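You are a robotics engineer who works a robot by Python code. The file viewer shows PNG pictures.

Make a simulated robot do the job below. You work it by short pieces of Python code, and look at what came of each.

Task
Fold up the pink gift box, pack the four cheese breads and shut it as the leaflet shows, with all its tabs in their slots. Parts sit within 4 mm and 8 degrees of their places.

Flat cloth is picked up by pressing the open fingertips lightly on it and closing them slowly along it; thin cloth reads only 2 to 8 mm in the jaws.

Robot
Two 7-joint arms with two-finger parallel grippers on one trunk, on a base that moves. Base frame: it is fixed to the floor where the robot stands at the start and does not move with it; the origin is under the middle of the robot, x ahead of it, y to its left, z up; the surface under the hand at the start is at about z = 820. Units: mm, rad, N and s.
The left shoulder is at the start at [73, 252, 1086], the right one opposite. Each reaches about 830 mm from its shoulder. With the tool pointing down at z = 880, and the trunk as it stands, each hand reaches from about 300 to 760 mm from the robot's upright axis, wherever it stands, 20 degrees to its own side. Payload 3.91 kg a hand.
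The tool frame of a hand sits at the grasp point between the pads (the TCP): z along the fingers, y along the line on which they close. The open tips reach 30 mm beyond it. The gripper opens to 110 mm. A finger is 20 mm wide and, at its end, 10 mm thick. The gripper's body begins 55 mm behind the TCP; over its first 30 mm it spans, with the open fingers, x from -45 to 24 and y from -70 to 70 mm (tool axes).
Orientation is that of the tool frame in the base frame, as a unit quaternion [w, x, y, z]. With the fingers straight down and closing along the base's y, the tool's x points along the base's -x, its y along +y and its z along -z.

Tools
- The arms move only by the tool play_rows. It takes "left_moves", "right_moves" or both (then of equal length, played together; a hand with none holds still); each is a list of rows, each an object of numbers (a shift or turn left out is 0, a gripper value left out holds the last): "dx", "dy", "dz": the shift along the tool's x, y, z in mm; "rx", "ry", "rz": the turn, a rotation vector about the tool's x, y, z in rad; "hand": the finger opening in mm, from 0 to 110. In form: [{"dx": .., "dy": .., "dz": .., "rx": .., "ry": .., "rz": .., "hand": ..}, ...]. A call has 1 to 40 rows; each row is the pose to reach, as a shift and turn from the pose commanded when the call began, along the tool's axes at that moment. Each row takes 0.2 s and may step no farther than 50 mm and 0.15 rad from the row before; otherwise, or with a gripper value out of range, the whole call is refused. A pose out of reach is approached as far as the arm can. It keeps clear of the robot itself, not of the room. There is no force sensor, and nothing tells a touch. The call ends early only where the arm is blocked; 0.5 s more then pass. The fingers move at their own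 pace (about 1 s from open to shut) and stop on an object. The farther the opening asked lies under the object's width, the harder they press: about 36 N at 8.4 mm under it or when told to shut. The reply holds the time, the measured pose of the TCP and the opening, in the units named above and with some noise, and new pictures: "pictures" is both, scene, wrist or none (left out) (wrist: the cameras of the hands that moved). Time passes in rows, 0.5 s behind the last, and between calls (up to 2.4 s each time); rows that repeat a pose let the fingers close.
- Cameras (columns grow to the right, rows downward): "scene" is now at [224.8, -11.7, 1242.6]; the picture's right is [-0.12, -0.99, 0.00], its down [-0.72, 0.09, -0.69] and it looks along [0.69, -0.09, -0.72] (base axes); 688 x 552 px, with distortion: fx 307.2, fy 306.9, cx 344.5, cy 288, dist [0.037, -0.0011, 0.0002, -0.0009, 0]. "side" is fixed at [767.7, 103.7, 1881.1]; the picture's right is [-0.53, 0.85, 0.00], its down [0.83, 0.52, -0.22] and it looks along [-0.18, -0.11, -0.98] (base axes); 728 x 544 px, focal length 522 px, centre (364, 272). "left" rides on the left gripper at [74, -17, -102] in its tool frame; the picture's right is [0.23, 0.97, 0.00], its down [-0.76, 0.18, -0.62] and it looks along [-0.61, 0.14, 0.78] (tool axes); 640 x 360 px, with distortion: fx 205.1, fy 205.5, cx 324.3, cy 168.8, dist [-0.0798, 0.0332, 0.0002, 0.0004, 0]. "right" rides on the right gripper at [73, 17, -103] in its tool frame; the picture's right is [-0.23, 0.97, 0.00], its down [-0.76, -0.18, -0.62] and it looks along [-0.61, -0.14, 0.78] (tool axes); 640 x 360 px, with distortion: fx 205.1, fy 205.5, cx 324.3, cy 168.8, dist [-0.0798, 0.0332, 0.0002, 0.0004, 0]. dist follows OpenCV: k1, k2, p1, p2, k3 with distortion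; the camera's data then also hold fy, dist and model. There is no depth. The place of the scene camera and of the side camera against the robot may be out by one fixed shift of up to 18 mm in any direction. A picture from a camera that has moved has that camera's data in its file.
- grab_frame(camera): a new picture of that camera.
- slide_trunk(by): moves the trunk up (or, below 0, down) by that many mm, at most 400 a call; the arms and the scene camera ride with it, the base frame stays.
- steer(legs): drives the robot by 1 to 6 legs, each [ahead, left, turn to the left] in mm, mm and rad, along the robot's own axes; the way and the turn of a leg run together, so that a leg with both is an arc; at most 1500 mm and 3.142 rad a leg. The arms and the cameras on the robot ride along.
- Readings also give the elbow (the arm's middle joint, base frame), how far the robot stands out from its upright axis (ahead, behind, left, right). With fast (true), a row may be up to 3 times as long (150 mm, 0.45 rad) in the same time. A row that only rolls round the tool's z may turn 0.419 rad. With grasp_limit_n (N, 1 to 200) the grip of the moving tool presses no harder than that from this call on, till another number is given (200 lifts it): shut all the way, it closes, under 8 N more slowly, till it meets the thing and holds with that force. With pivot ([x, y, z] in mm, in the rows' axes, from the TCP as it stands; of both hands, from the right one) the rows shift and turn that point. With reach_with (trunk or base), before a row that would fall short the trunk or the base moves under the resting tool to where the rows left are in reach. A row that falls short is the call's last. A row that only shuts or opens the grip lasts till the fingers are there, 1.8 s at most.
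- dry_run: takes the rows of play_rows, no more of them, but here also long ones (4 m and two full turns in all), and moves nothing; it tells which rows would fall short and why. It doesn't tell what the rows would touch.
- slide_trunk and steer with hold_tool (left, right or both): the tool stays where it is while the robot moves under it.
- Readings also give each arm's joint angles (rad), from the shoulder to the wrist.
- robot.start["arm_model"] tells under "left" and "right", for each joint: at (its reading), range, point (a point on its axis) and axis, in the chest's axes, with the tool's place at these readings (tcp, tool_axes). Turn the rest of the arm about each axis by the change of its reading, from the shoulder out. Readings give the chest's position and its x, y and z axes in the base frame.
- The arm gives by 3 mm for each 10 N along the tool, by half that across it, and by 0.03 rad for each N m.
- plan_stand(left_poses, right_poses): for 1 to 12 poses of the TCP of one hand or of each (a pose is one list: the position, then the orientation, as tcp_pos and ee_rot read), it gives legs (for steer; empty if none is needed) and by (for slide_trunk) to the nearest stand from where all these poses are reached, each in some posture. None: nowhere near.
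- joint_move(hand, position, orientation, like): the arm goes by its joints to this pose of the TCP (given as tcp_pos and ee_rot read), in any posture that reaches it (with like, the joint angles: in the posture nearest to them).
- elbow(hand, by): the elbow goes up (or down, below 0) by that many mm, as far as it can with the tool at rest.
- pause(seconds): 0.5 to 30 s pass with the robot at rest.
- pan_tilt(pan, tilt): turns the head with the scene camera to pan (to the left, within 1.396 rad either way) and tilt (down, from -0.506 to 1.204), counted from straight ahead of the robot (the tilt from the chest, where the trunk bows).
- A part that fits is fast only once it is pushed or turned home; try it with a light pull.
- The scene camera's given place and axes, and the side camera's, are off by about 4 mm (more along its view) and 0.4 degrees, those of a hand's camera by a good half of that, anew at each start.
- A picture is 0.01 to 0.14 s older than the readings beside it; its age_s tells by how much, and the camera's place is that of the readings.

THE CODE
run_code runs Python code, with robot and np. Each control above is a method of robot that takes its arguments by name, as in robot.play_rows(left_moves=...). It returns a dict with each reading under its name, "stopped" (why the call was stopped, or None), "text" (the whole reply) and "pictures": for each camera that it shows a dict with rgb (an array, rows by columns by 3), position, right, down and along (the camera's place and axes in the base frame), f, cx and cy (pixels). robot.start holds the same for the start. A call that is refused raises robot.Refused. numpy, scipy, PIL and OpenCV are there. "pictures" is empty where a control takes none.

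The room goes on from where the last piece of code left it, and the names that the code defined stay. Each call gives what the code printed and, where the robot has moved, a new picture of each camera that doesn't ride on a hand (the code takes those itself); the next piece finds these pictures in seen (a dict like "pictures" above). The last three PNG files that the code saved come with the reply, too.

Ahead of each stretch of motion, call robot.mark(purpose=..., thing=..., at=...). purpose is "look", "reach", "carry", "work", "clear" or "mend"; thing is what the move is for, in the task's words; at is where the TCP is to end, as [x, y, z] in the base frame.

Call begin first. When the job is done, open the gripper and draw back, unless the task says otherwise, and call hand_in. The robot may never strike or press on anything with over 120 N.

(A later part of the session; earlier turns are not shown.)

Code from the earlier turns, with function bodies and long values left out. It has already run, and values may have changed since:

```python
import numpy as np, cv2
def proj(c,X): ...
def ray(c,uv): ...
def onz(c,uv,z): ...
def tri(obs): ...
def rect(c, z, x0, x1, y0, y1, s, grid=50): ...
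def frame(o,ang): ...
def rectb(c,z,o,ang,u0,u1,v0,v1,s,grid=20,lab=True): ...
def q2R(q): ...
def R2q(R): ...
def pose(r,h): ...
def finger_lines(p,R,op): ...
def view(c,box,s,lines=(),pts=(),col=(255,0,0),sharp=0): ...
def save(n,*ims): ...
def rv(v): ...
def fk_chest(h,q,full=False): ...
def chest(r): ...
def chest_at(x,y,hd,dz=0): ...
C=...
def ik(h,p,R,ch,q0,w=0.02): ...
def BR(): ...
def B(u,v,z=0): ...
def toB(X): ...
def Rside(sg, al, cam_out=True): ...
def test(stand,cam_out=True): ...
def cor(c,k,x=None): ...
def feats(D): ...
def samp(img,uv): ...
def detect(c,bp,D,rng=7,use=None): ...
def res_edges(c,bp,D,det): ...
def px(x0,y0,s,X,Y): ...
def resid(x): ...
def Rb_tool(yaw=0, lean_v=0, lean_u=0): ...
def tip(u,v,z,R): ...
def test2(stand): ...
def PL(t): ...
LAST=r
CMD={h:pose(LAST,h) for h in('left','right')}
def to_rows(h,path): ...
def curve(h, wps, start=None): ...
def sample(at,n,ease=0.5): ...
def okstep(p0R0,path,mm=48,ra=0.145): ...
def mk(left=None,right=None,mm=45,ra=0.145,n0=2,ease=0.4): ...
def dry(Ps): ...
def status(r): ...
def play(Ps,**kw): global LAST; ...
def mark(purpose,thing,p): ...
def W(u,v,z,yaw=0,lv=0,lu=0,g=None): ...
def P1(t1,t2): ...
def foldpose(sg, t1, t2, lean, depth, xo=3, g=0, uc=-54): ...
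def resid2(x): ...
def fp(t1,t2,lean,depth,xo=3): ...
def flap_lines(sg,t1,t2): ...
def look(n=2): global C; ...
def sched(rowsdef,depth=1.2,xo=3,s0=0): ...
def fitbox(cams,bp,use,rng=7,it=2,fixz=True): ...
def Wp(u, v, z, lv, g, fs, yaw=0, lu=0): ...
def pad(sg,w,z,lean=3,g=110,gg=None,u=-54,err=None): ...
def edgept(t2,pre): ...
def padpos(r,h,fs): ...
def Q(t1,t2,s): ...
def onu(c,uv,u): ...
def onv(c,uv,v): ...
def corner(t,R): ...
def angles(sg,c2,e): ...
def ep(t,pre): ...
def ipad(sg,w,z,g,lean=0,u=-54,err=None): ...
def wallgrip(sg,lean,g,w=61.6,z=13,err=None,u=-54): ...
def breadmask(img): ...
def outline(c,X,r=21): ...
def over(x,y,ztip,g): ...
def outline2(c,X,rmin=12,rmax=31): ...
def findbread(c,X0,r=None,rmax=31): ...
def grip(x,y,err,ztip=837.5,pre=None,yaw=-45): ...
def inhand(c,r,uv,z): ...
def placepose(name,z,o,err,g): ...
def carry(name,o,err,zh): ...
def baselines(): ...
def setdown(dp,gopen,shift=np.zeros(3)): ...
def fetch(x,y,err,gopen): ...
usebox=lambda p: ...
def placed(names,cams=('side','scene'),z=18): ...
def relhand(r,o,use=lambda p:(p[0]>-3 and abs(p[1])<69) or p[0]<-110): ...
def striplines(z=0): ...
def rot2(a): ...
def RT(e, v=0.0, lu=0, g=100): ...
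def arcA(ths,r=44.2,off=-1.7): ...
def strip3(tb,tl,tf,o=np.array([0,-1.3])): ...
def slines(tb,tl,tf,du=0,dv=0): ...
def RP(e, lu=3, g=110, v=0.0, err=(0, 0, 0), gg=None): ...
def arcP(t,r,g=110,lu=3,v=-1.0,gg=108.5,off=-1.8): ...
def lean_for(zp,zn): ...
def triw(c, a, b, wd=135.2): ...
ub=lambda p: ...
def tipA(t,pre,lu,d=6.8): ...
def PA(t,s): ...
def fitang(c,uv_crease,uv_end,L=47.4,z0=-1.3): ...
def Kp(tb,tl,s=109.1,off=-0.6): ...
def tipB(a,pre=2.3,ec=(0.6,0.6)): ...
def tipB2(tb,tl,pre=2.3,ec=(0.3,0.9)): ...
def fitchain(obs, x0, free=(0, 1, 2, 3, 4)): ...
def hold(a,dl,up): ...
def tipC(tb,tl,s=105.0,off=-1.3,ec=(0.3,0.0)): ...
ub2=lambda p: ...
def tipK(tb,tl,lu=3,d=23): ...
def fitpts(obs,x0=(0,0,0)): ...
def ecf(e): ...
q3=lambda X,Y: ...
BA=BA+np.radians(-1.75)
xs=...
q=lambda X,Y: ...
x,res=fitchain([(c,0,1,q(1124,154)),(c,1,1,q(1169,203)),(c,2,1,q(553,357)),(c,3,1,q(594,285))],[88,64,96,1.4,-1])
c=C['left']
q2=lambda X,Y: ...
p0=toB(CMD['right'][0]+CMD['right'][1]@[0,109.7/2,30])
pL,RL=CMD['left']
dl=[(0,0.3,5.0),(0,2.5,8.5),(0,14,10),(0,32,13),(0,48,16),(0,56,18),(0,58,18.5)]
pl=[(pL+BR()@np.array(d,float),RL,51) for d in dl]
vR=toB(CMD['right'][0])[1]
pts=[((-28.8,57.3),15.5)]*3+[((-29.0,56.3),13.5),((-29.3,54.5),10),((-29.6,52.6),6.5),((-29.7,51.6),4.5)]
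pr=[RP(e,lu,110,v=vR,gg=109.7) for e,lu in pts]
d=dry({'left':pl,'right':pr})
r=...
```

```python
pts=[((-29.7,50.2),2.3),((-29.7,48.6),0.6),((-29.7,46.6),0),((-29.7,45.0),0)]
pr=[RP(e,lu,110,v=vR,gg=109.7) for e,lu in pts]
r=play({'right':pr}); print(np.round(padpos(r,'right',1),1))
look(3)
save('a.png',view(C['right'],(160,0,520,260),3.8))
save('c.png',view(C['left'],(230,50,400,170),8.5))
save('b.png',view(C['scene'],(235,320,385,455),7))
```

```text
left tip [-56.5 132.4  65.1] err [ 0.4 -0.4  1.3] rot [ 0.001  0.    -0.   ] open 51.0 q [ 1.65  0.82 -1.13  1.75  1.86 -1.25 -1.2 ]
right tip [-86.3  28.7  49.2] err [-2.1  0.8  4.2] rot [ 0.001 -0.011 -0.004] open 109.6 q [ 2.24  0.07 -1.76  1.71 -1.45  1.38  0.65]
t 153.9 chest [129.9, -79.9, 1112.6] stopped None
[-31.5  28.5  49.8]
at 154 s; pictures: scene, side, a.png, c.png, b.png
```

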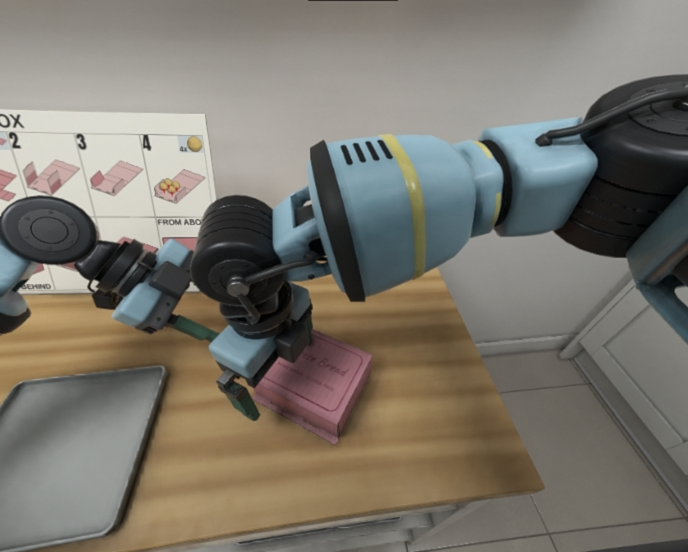

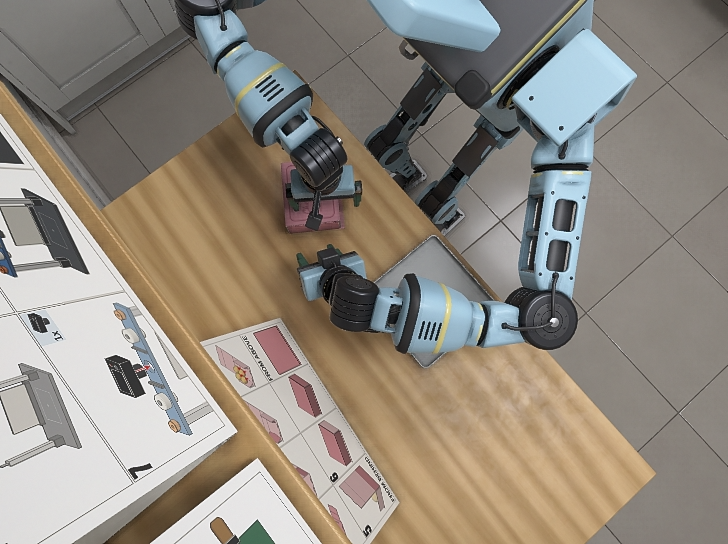

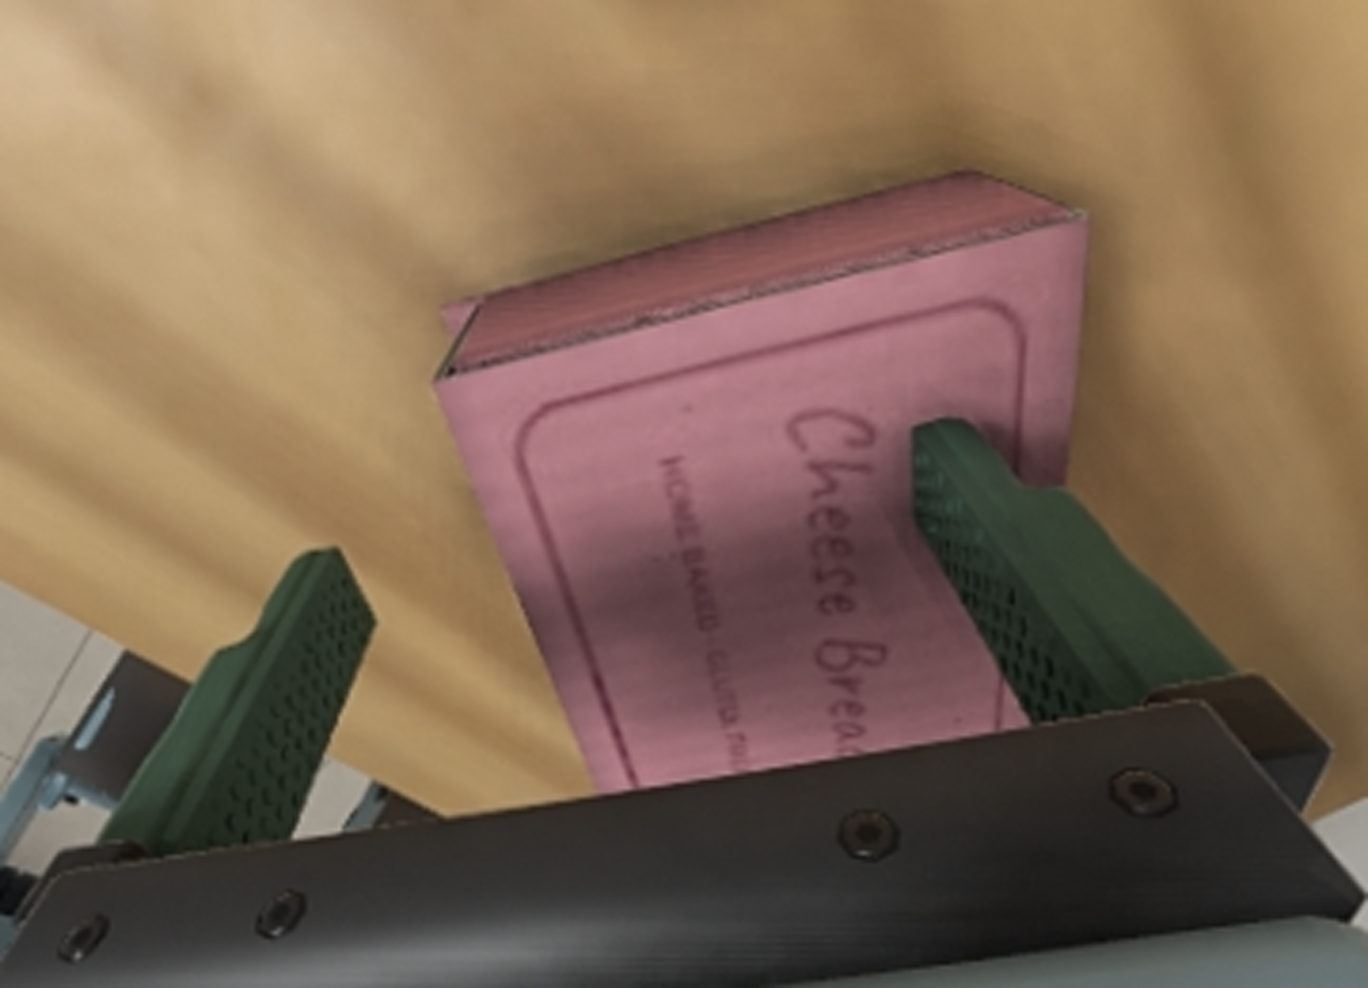

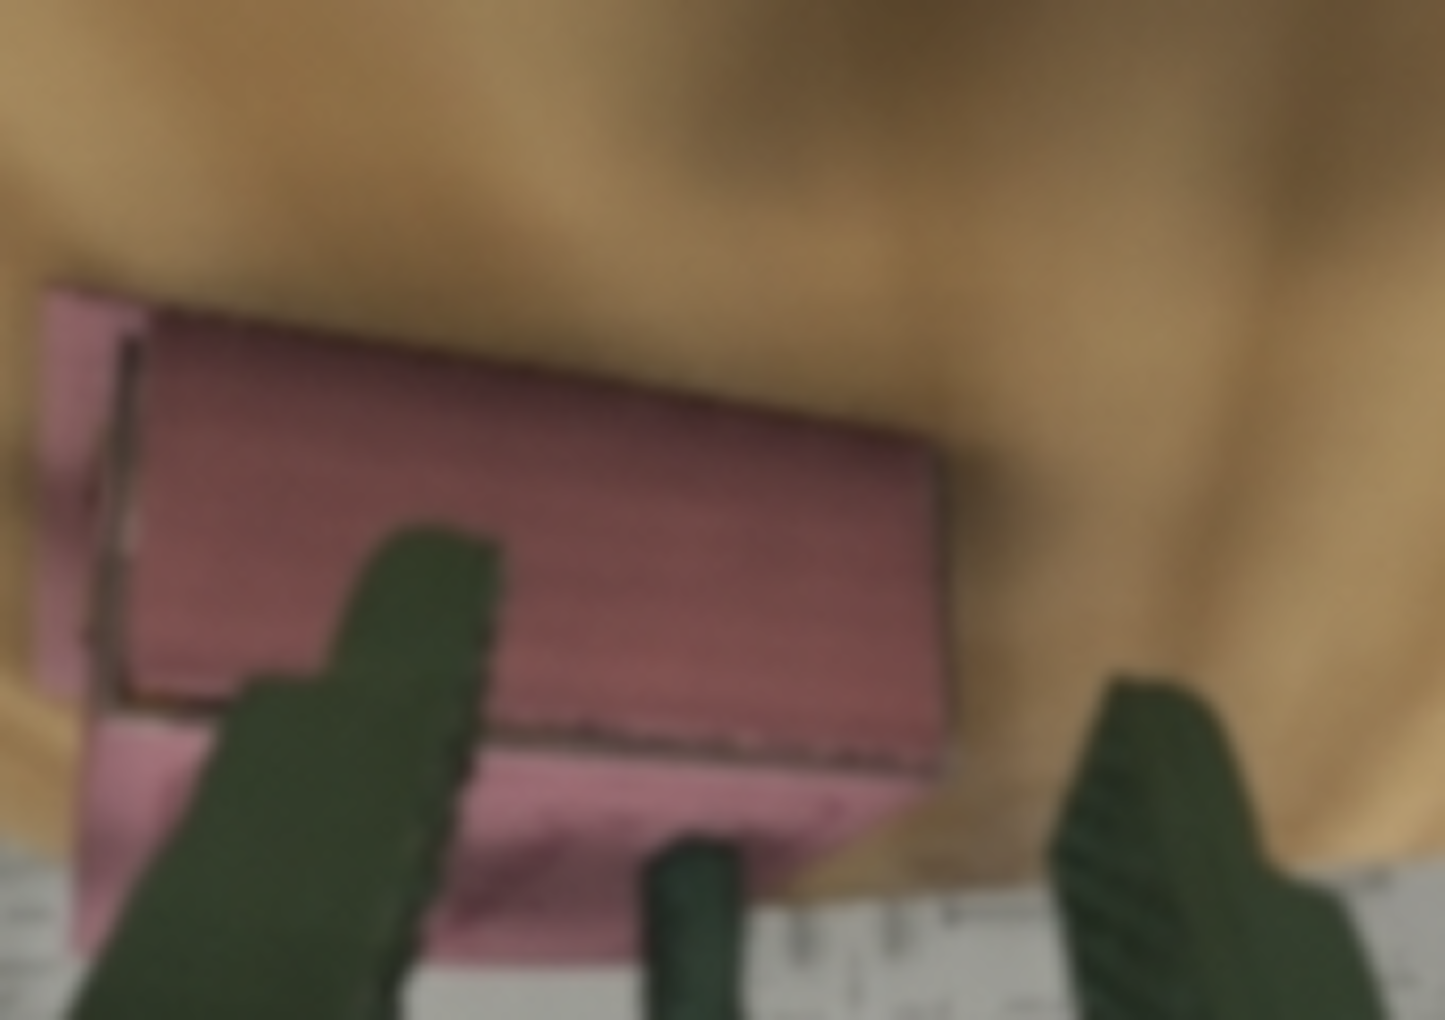

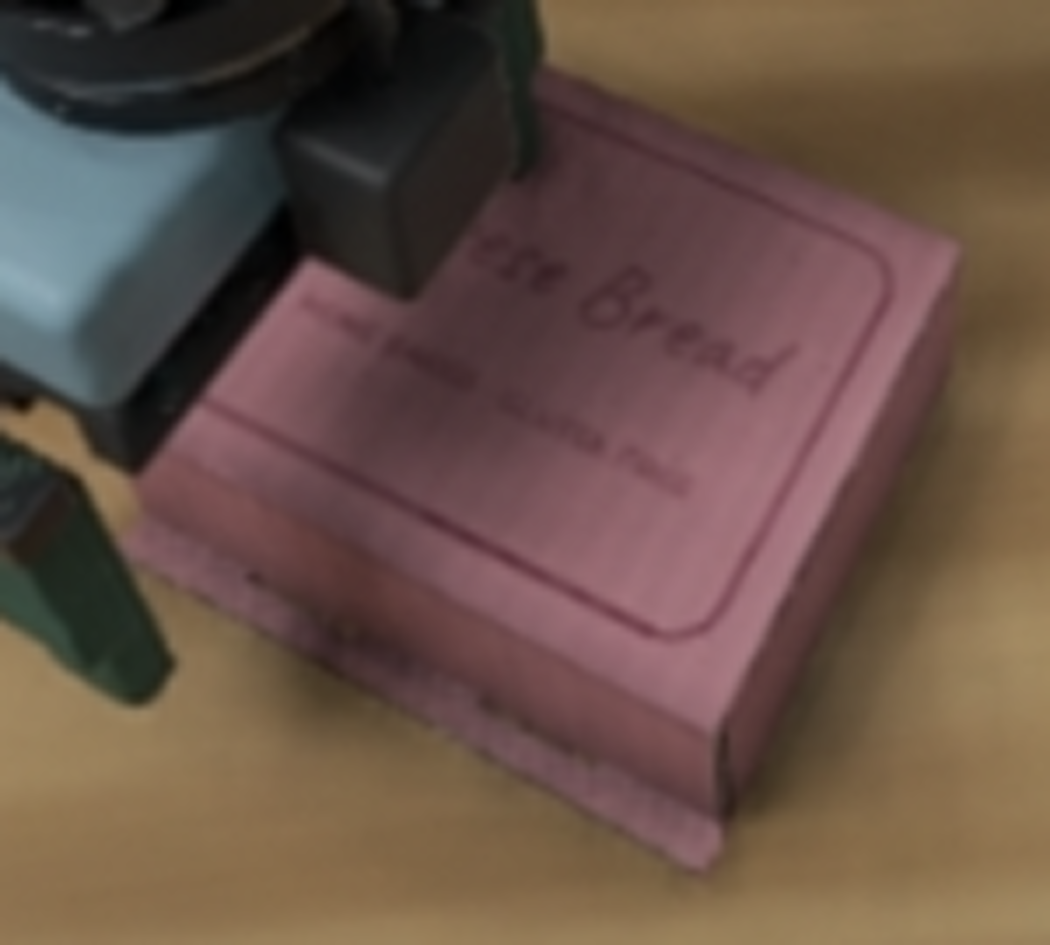

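```python
look(8)
c=C['left']; q=lambda X,Y: px(230,50,8.5,X,Y)
A=toB(onz(c,q(45,290),823)); Bk=toB(onz(c,q(935,440),823)); print(np.round(A,1),np.round(Bk,1))
vv=(A[1]+Bk[1])/2
for n,uv in [('fw bottom',(131,337)),('fw top',(108,712)),('ridge front',(135,688)),('ridge back',(935,755)),('lid back',(940,772)),('wall foot',(150,310))]:
    print(n,np.round(onv(c,q(*uv),A[1] if uv[0]<300 else Bk[1]),1))
save('c.png',view(C['left'],(230,78,262,145),15,sharp=1.2),view(C['left'],(322,90,352,157),15,sharp=1.2))
save('b.png',view(C['scene'],(250,385,345,450),15,sharp=1.2))
save('a.png',view(C['right'],(268,70,300,108),26,sharp=1.0),view(C['side'],(318,160,352,240),12,sharp=1.0))
```

```text
[-118.9   66.8    0. ] [-3.8 68.9  0. ]
fw bottom [-109.3   66.8    4.2]
fw top [-110.2   66.8   50. ]
ridge front [-107.5   66.8   46.9]
ridge back [-6.9 68.9 46.2]
lid back [-6.3 68.9 48.5]
wall foot [-107.3   66.8    0.3]
at 154 s; pictures: c.png, b.png, a.png
```

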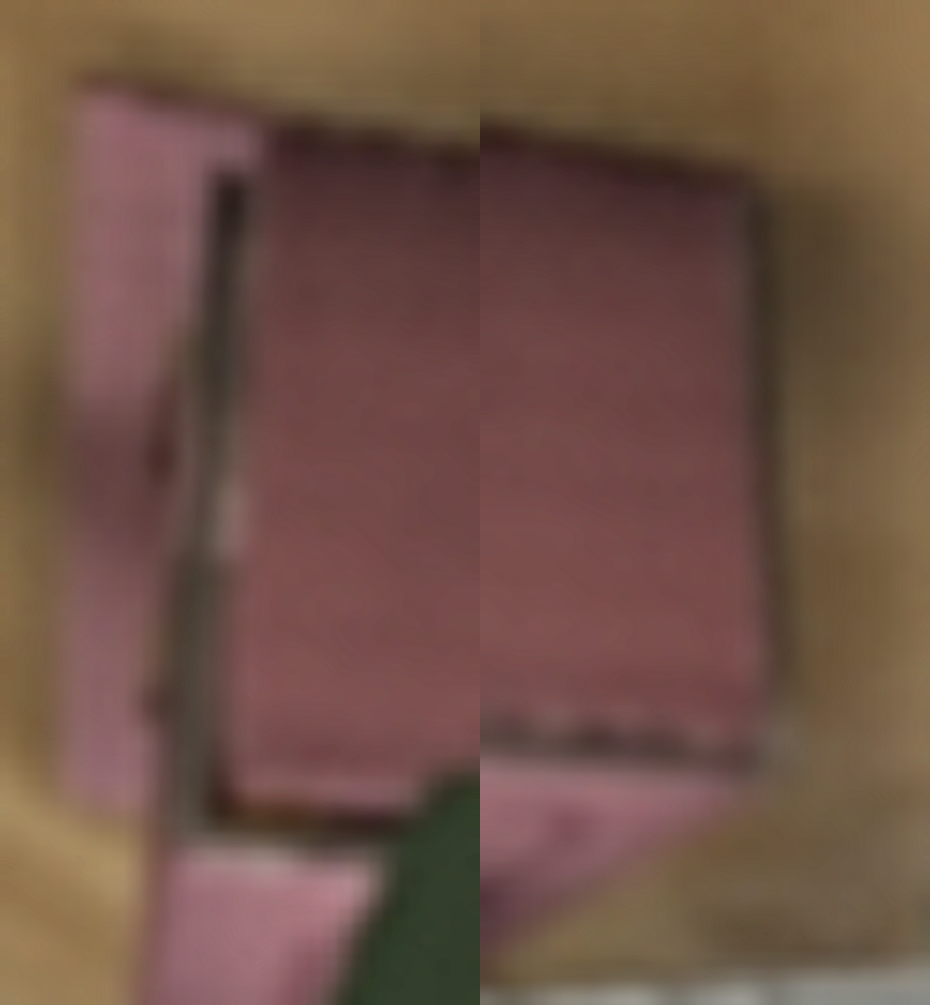

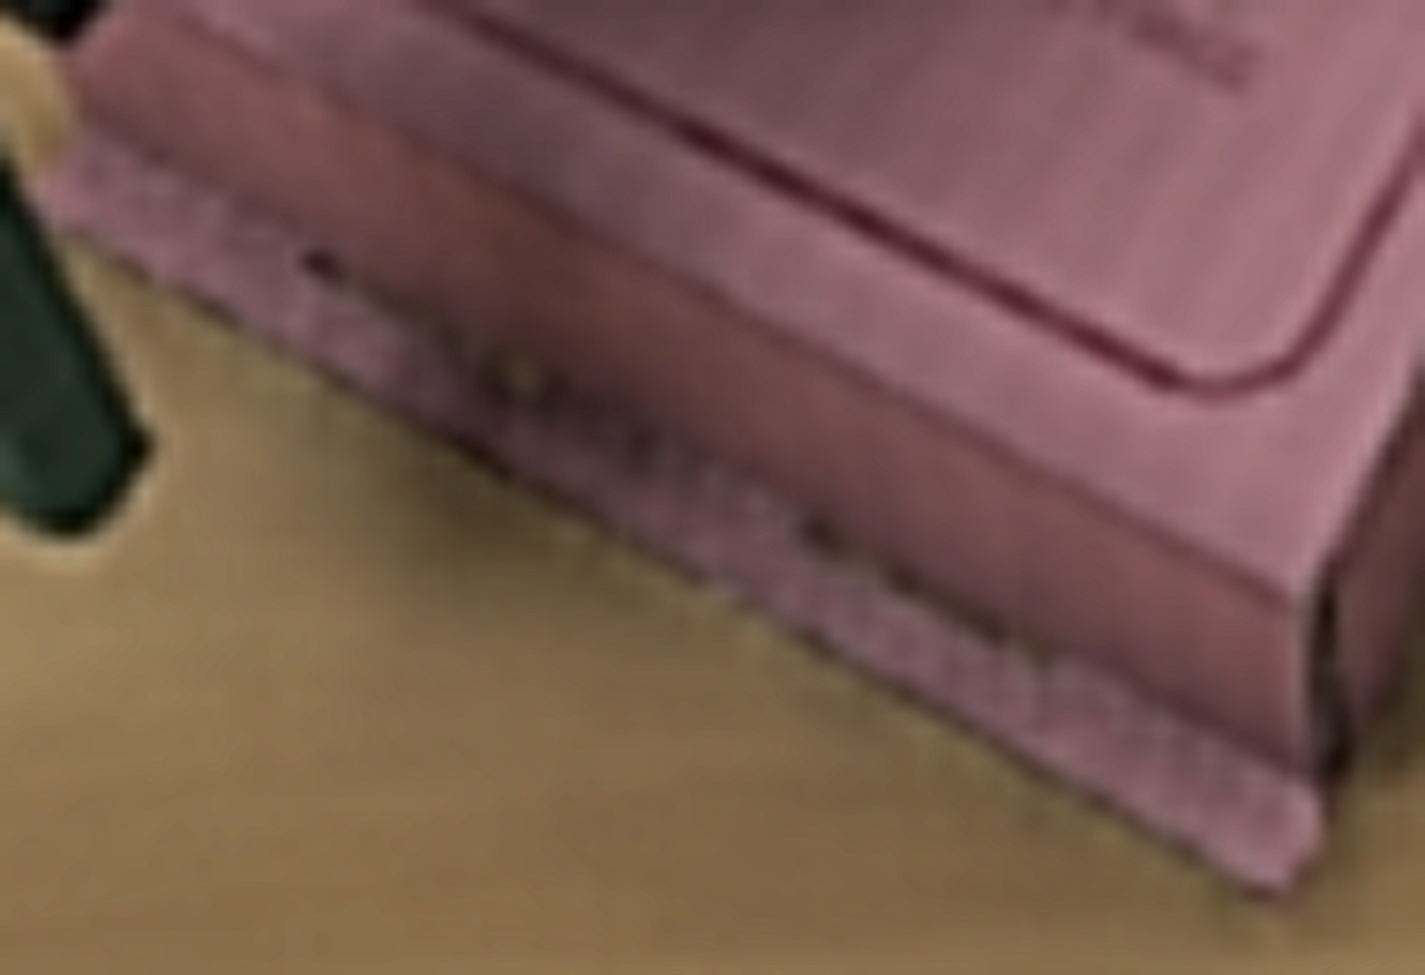

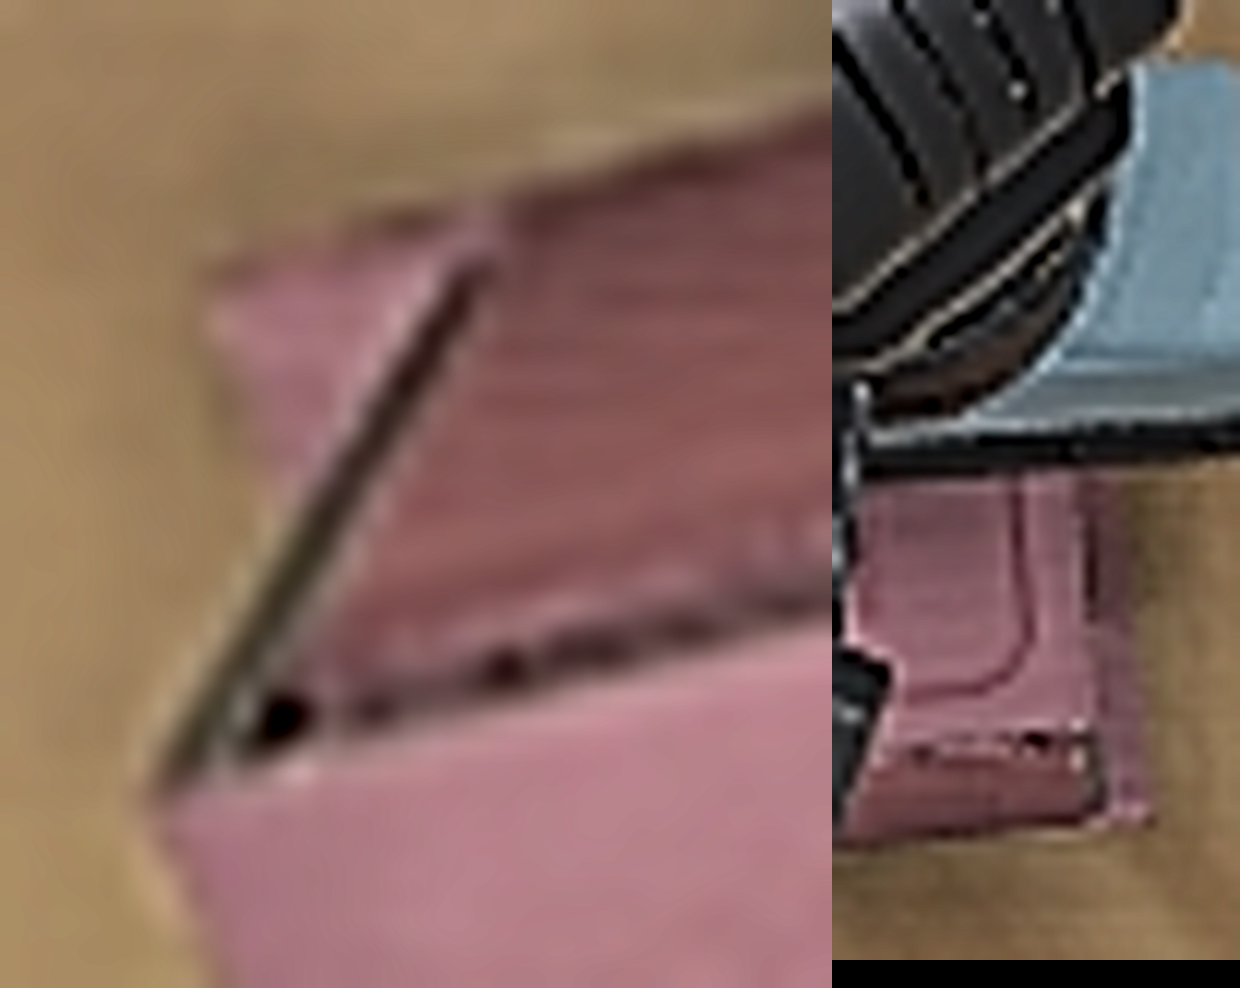

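```python
st=[(2.5,110,45.0),(5,104,45.3),(5,96,45.3),(5,88,45.3),(5,80,45.3),(5,72,45.3),(4,65,45.3),(1.5,65,45.6),(-1.0,65,46.2),(-3.0,65,47.0),(-3.6,65,47.2)]
pr=[RP((-29.9,z),lu,g,v=vR,gg=min(g,109.7)) for lu,g,z in st]
print([np.round(toB(p+R@[0,-g/2,30])[[0,2]],1).tolist() for p,R,g in pr])
d=dry({'right':pr})
if 'every row' in d['text']:
    mark('work','pink gift box front tabs',pr[-1][0])
    r=play({'right':pr}); print(np.round(padpos(r,'right',1),1),np.round(padpos(r,'right',-1),1))
    look(6)
    save('a.png',view(C['right'],(160,0,520,260),3.8))
    save('c.png',view(C['left'],(230,50,400,170),8.5,sharp=0.6))
    save('b.png',view(C['scene'],(235,320,385,455),7))
```

```text
[[-139.6, 49.8], [-133.5, 54.4], [-125.5, 53.7], [-117.6, 53.0], [-109.6, 52.3], [-101.6, 51.6], [-94.7, 49.8], [-94.9, 47.3], [-94.9, 45.1], [-94.8, 43.6], [-94.8, 43.1]]
every row is in reach
left tip [-56.6 132.2  65.1] err [ 0.4 -0.6  1.3] rot [ 0.001  0.    -0.   ] open 51.0 q [ 1.65  0.82 -1.13  1.75  1.86 -1.25 -1.2 ]
right tip [-64.9  28.9  50.7] err [-1.9  0.9  5.6] rot [ 0.005  0.021 -0.001] open 64.2 q [ 2.26  0.09 -1.78  1.7  -1.46  1.38  0.61]
t 156.3 chest [130.2, -79.9, 1113.8] stopped None
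[-32.8  28.9  52.1] [-97.   29.   49.4]
at 156 s; pictures: scene, side, a.png, c.png, b.png
```

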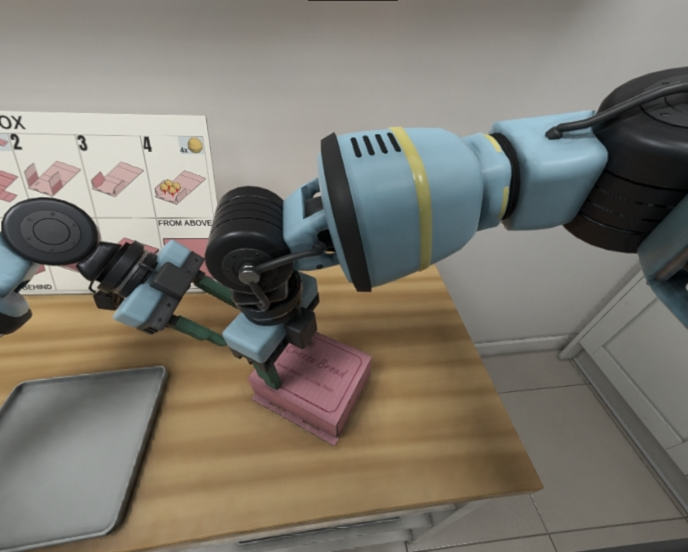

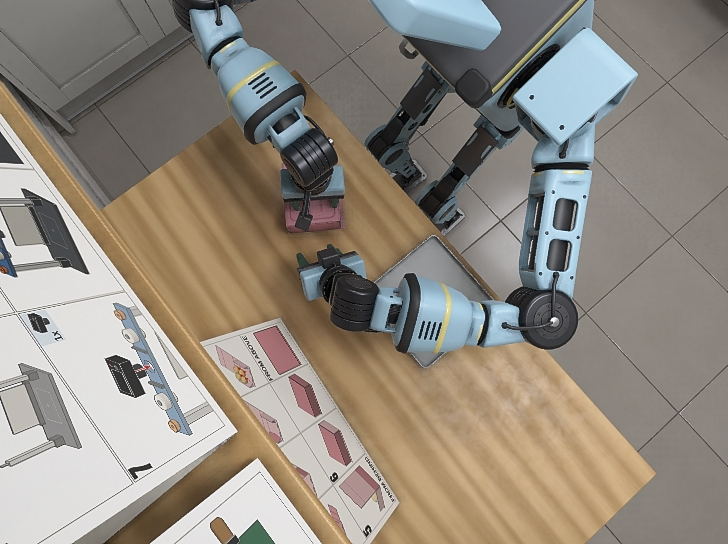

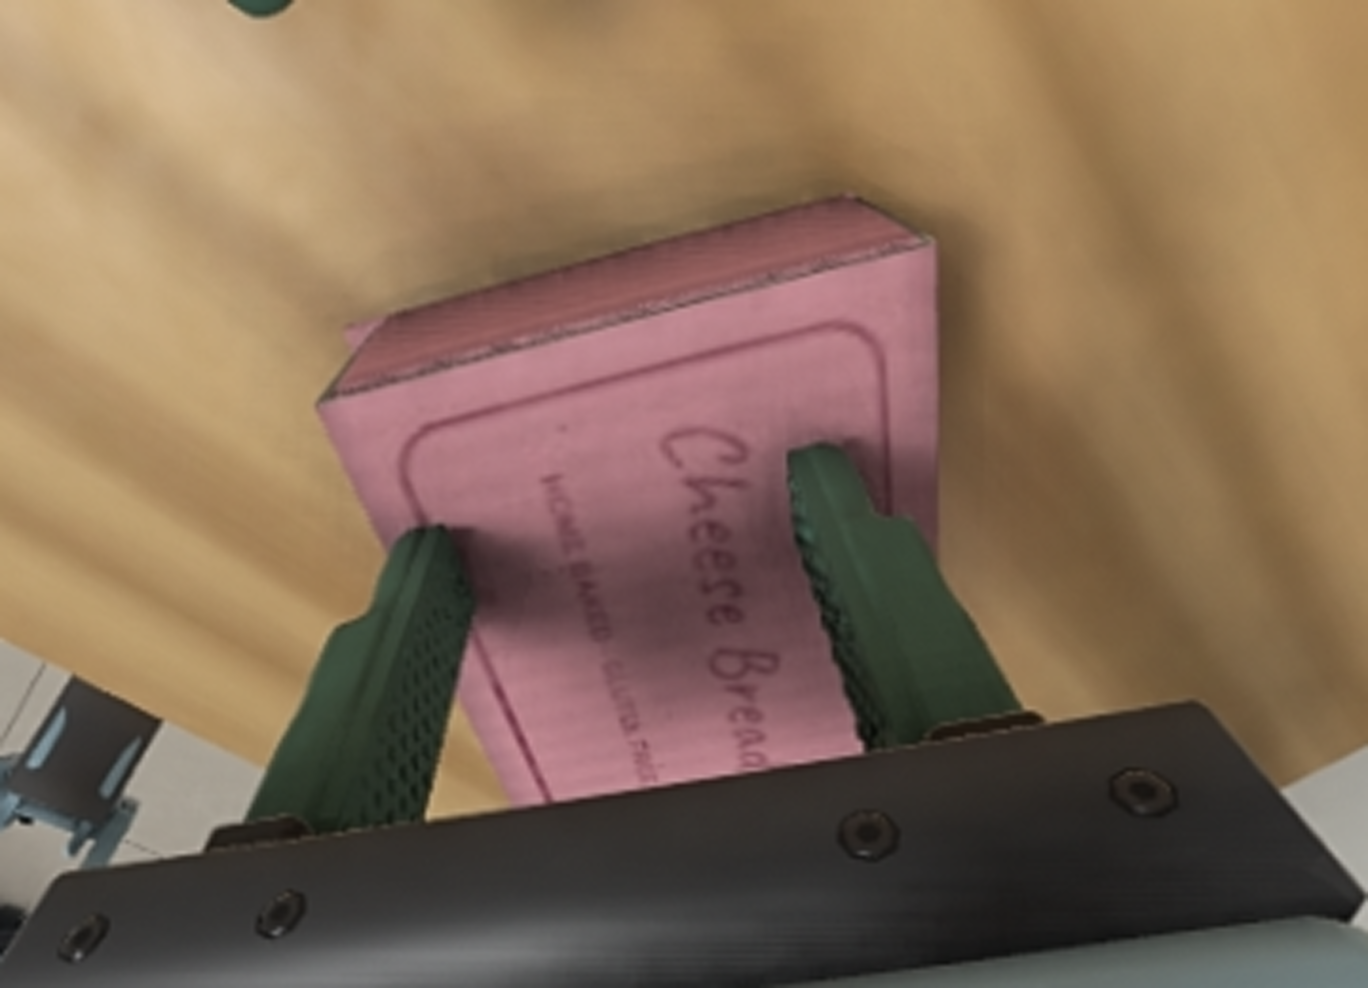

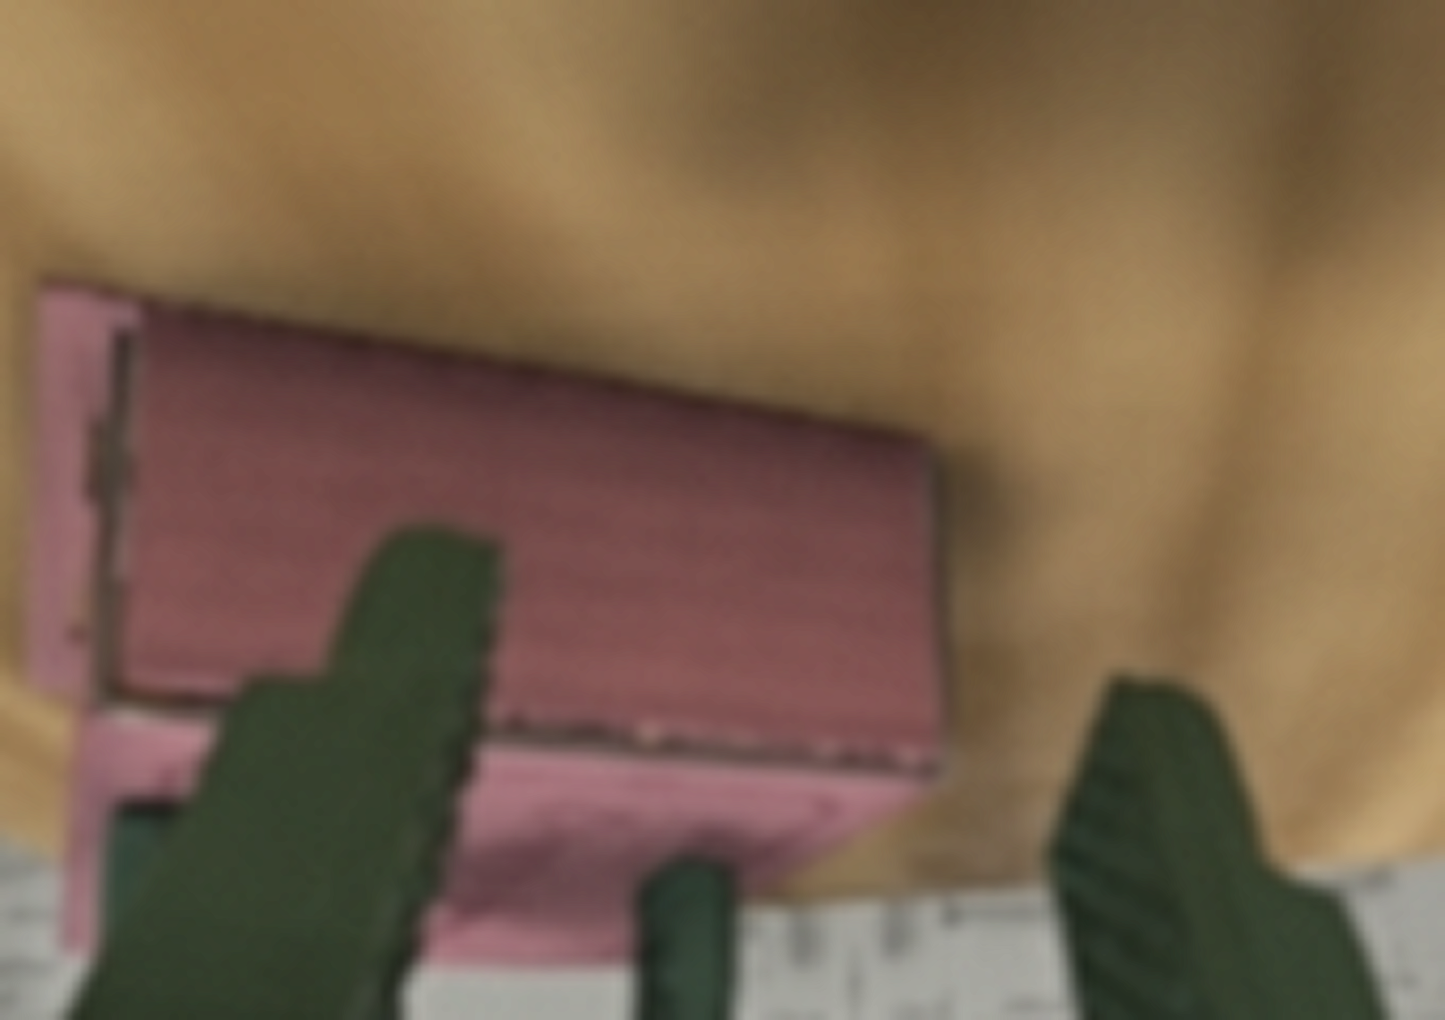

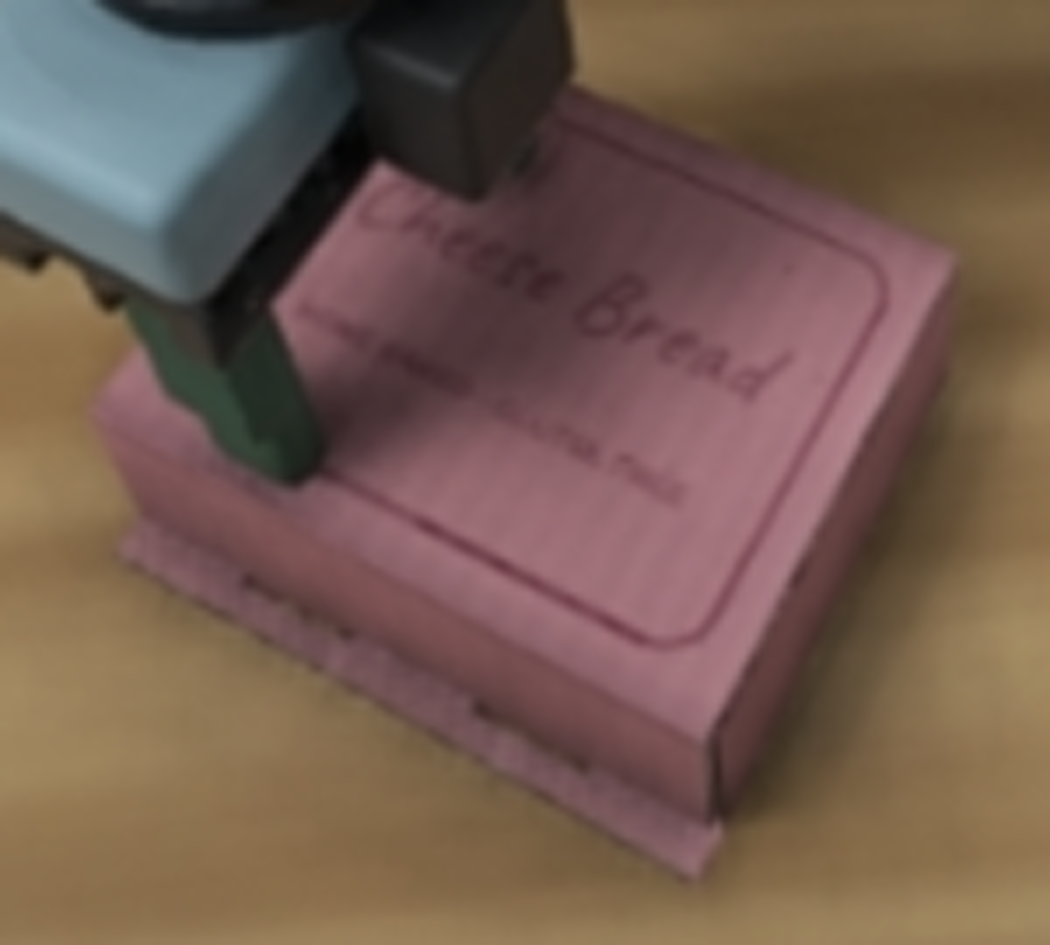

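```python
prev={k:C[k] for k in C}
pR,RR=CMD['right']
pr=[(pR+np.array([0,0,dz]),RR,65) for dz in (3.5,7.5,12)]
mark('clear','pink gift box',pR+np.array([0,0,110]))
r=play({'right':pr}); print(np.round(padpos(r,'right',1),1),np.round(padpos(r,'right',-1),1))
look(6)
save('c.png',view(C['left'],(230,50,400,170),8.5,sharp=0.6))
save('b.png',view(C['scene'],(235,320,385,455),7))
```

```text
left tip [-56.4 132.   64.7] err [ 0.6 -0.9  0.9] rot [ 0.001  0.    -0.   ] open 51.0 q [ 1.65  0.82 -1.13  1.75  1.86 -1.25 -1.2 ]
right tip [-62.8  28.2  57.3] err [-0.4  0.5  0.1] rot [-0.005  0.003 -0.002] open 64.5 q [ 2.27  0.09 -1.78  1.7  -1.46  1.4   0.62]
t 157.3 chest [130.5, -78.6, 1114.5] stopped None
[-30.6  28.2  59.2] [-95.   28.2  55.3]
at 157 s; pictures: scene, side, c.png, b.png
```

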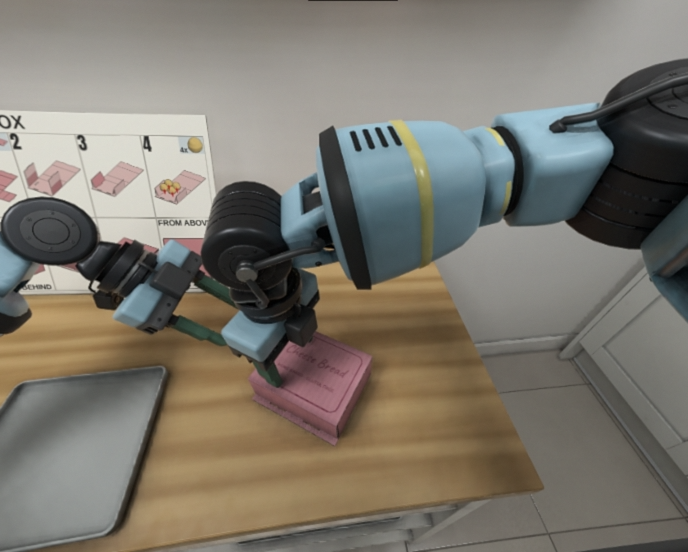

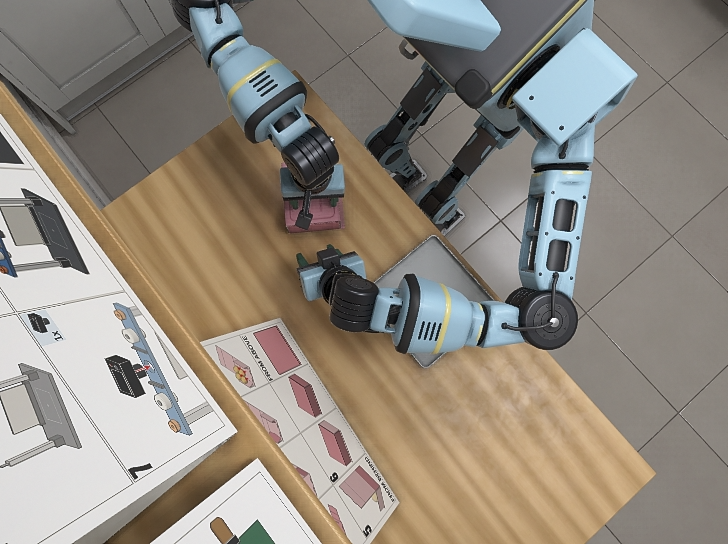

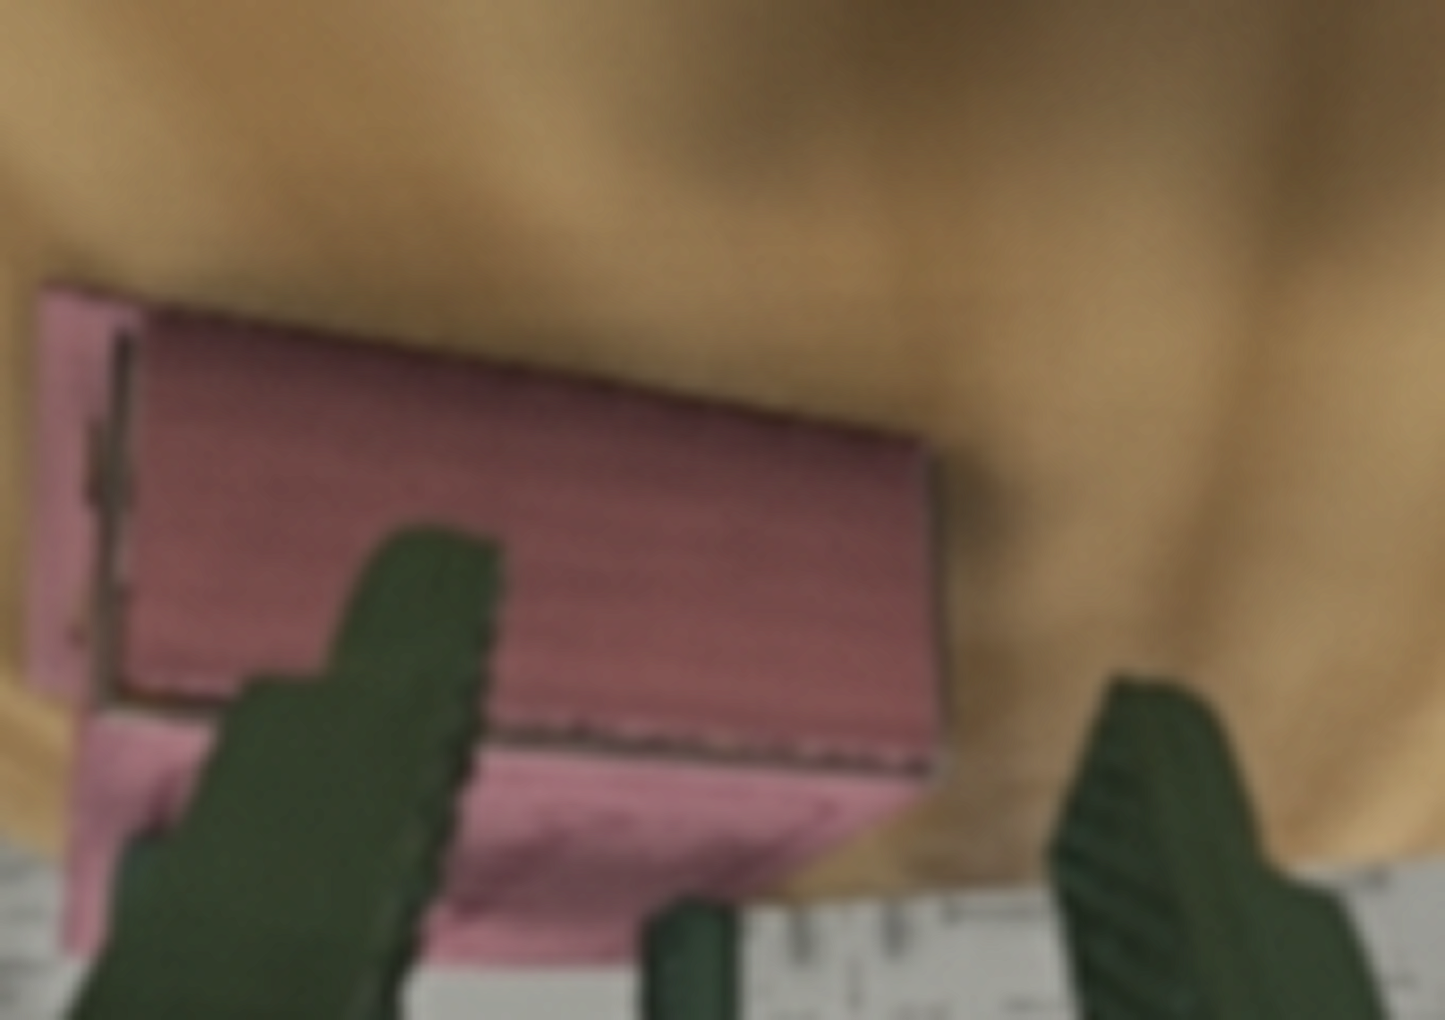

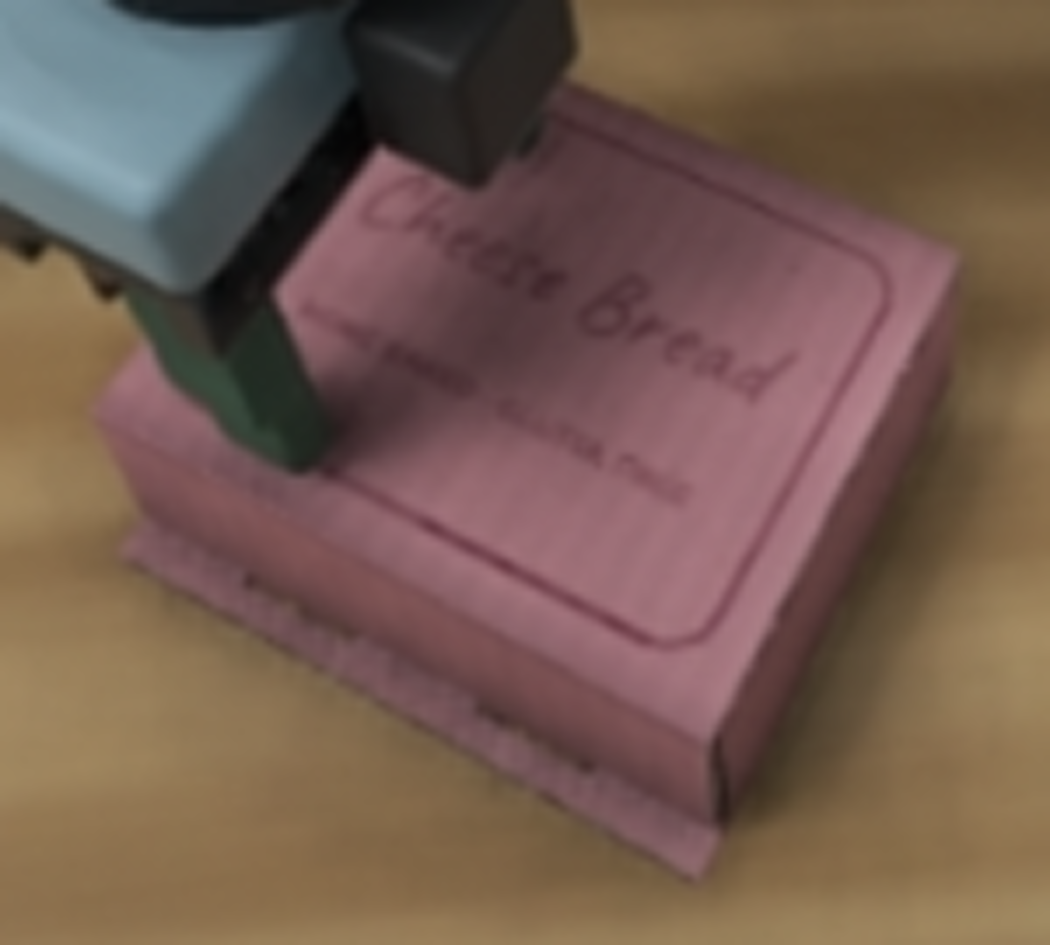

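```python
pL,RL=CMD['left']; pR,RR=CMD['right']
Ps=mk(left=[(pL+BR()@np.array([-40,10,90.]),RL,100)],
      right=[(pR+BR()@np.array([0,-8,40.]),RR,80),(pR+BR()@np.array([10,-130,115.]),RR,100)],mm=40,ease=0.7)
print(len(Ps['right']))
d=dry(Ps)
if 'every row' in d['text']:
    mark('clear','pink gift box',Ps['right'][-1][0])
    r=play(Ps)
    look(6)
    save('b.png',view(C['scene'],(235,315,385,455),7))
    save('a.png',view(C['side'],(260,150,370,250),8))
    save('c.png',view(C['scene'],(0,100,230,310),5))
```

```text
7
every row is in reach
left tip [-95.8 142.7 156.9] err [ 1.  -0.2  3.1] rot [ 0.002 -0.     0.005] open 99.6 q [ 1.77  0.94 -1.04  1.87  1.99 -1.36 -1.09]
right tip [ -52.9 -101.8  170.5] err [-0.5  0.3 -1.7] rot [0.    0.001 0.003] open 99.8 q [ 2.48  0.46 -1.6   2.13 -1.25  1.55  0.69]
t 159.7 chest [130.7, -78.6, 1114.1] stopped None
at 160 s; pictures: scene, side, b.png, a.png, c.png
```

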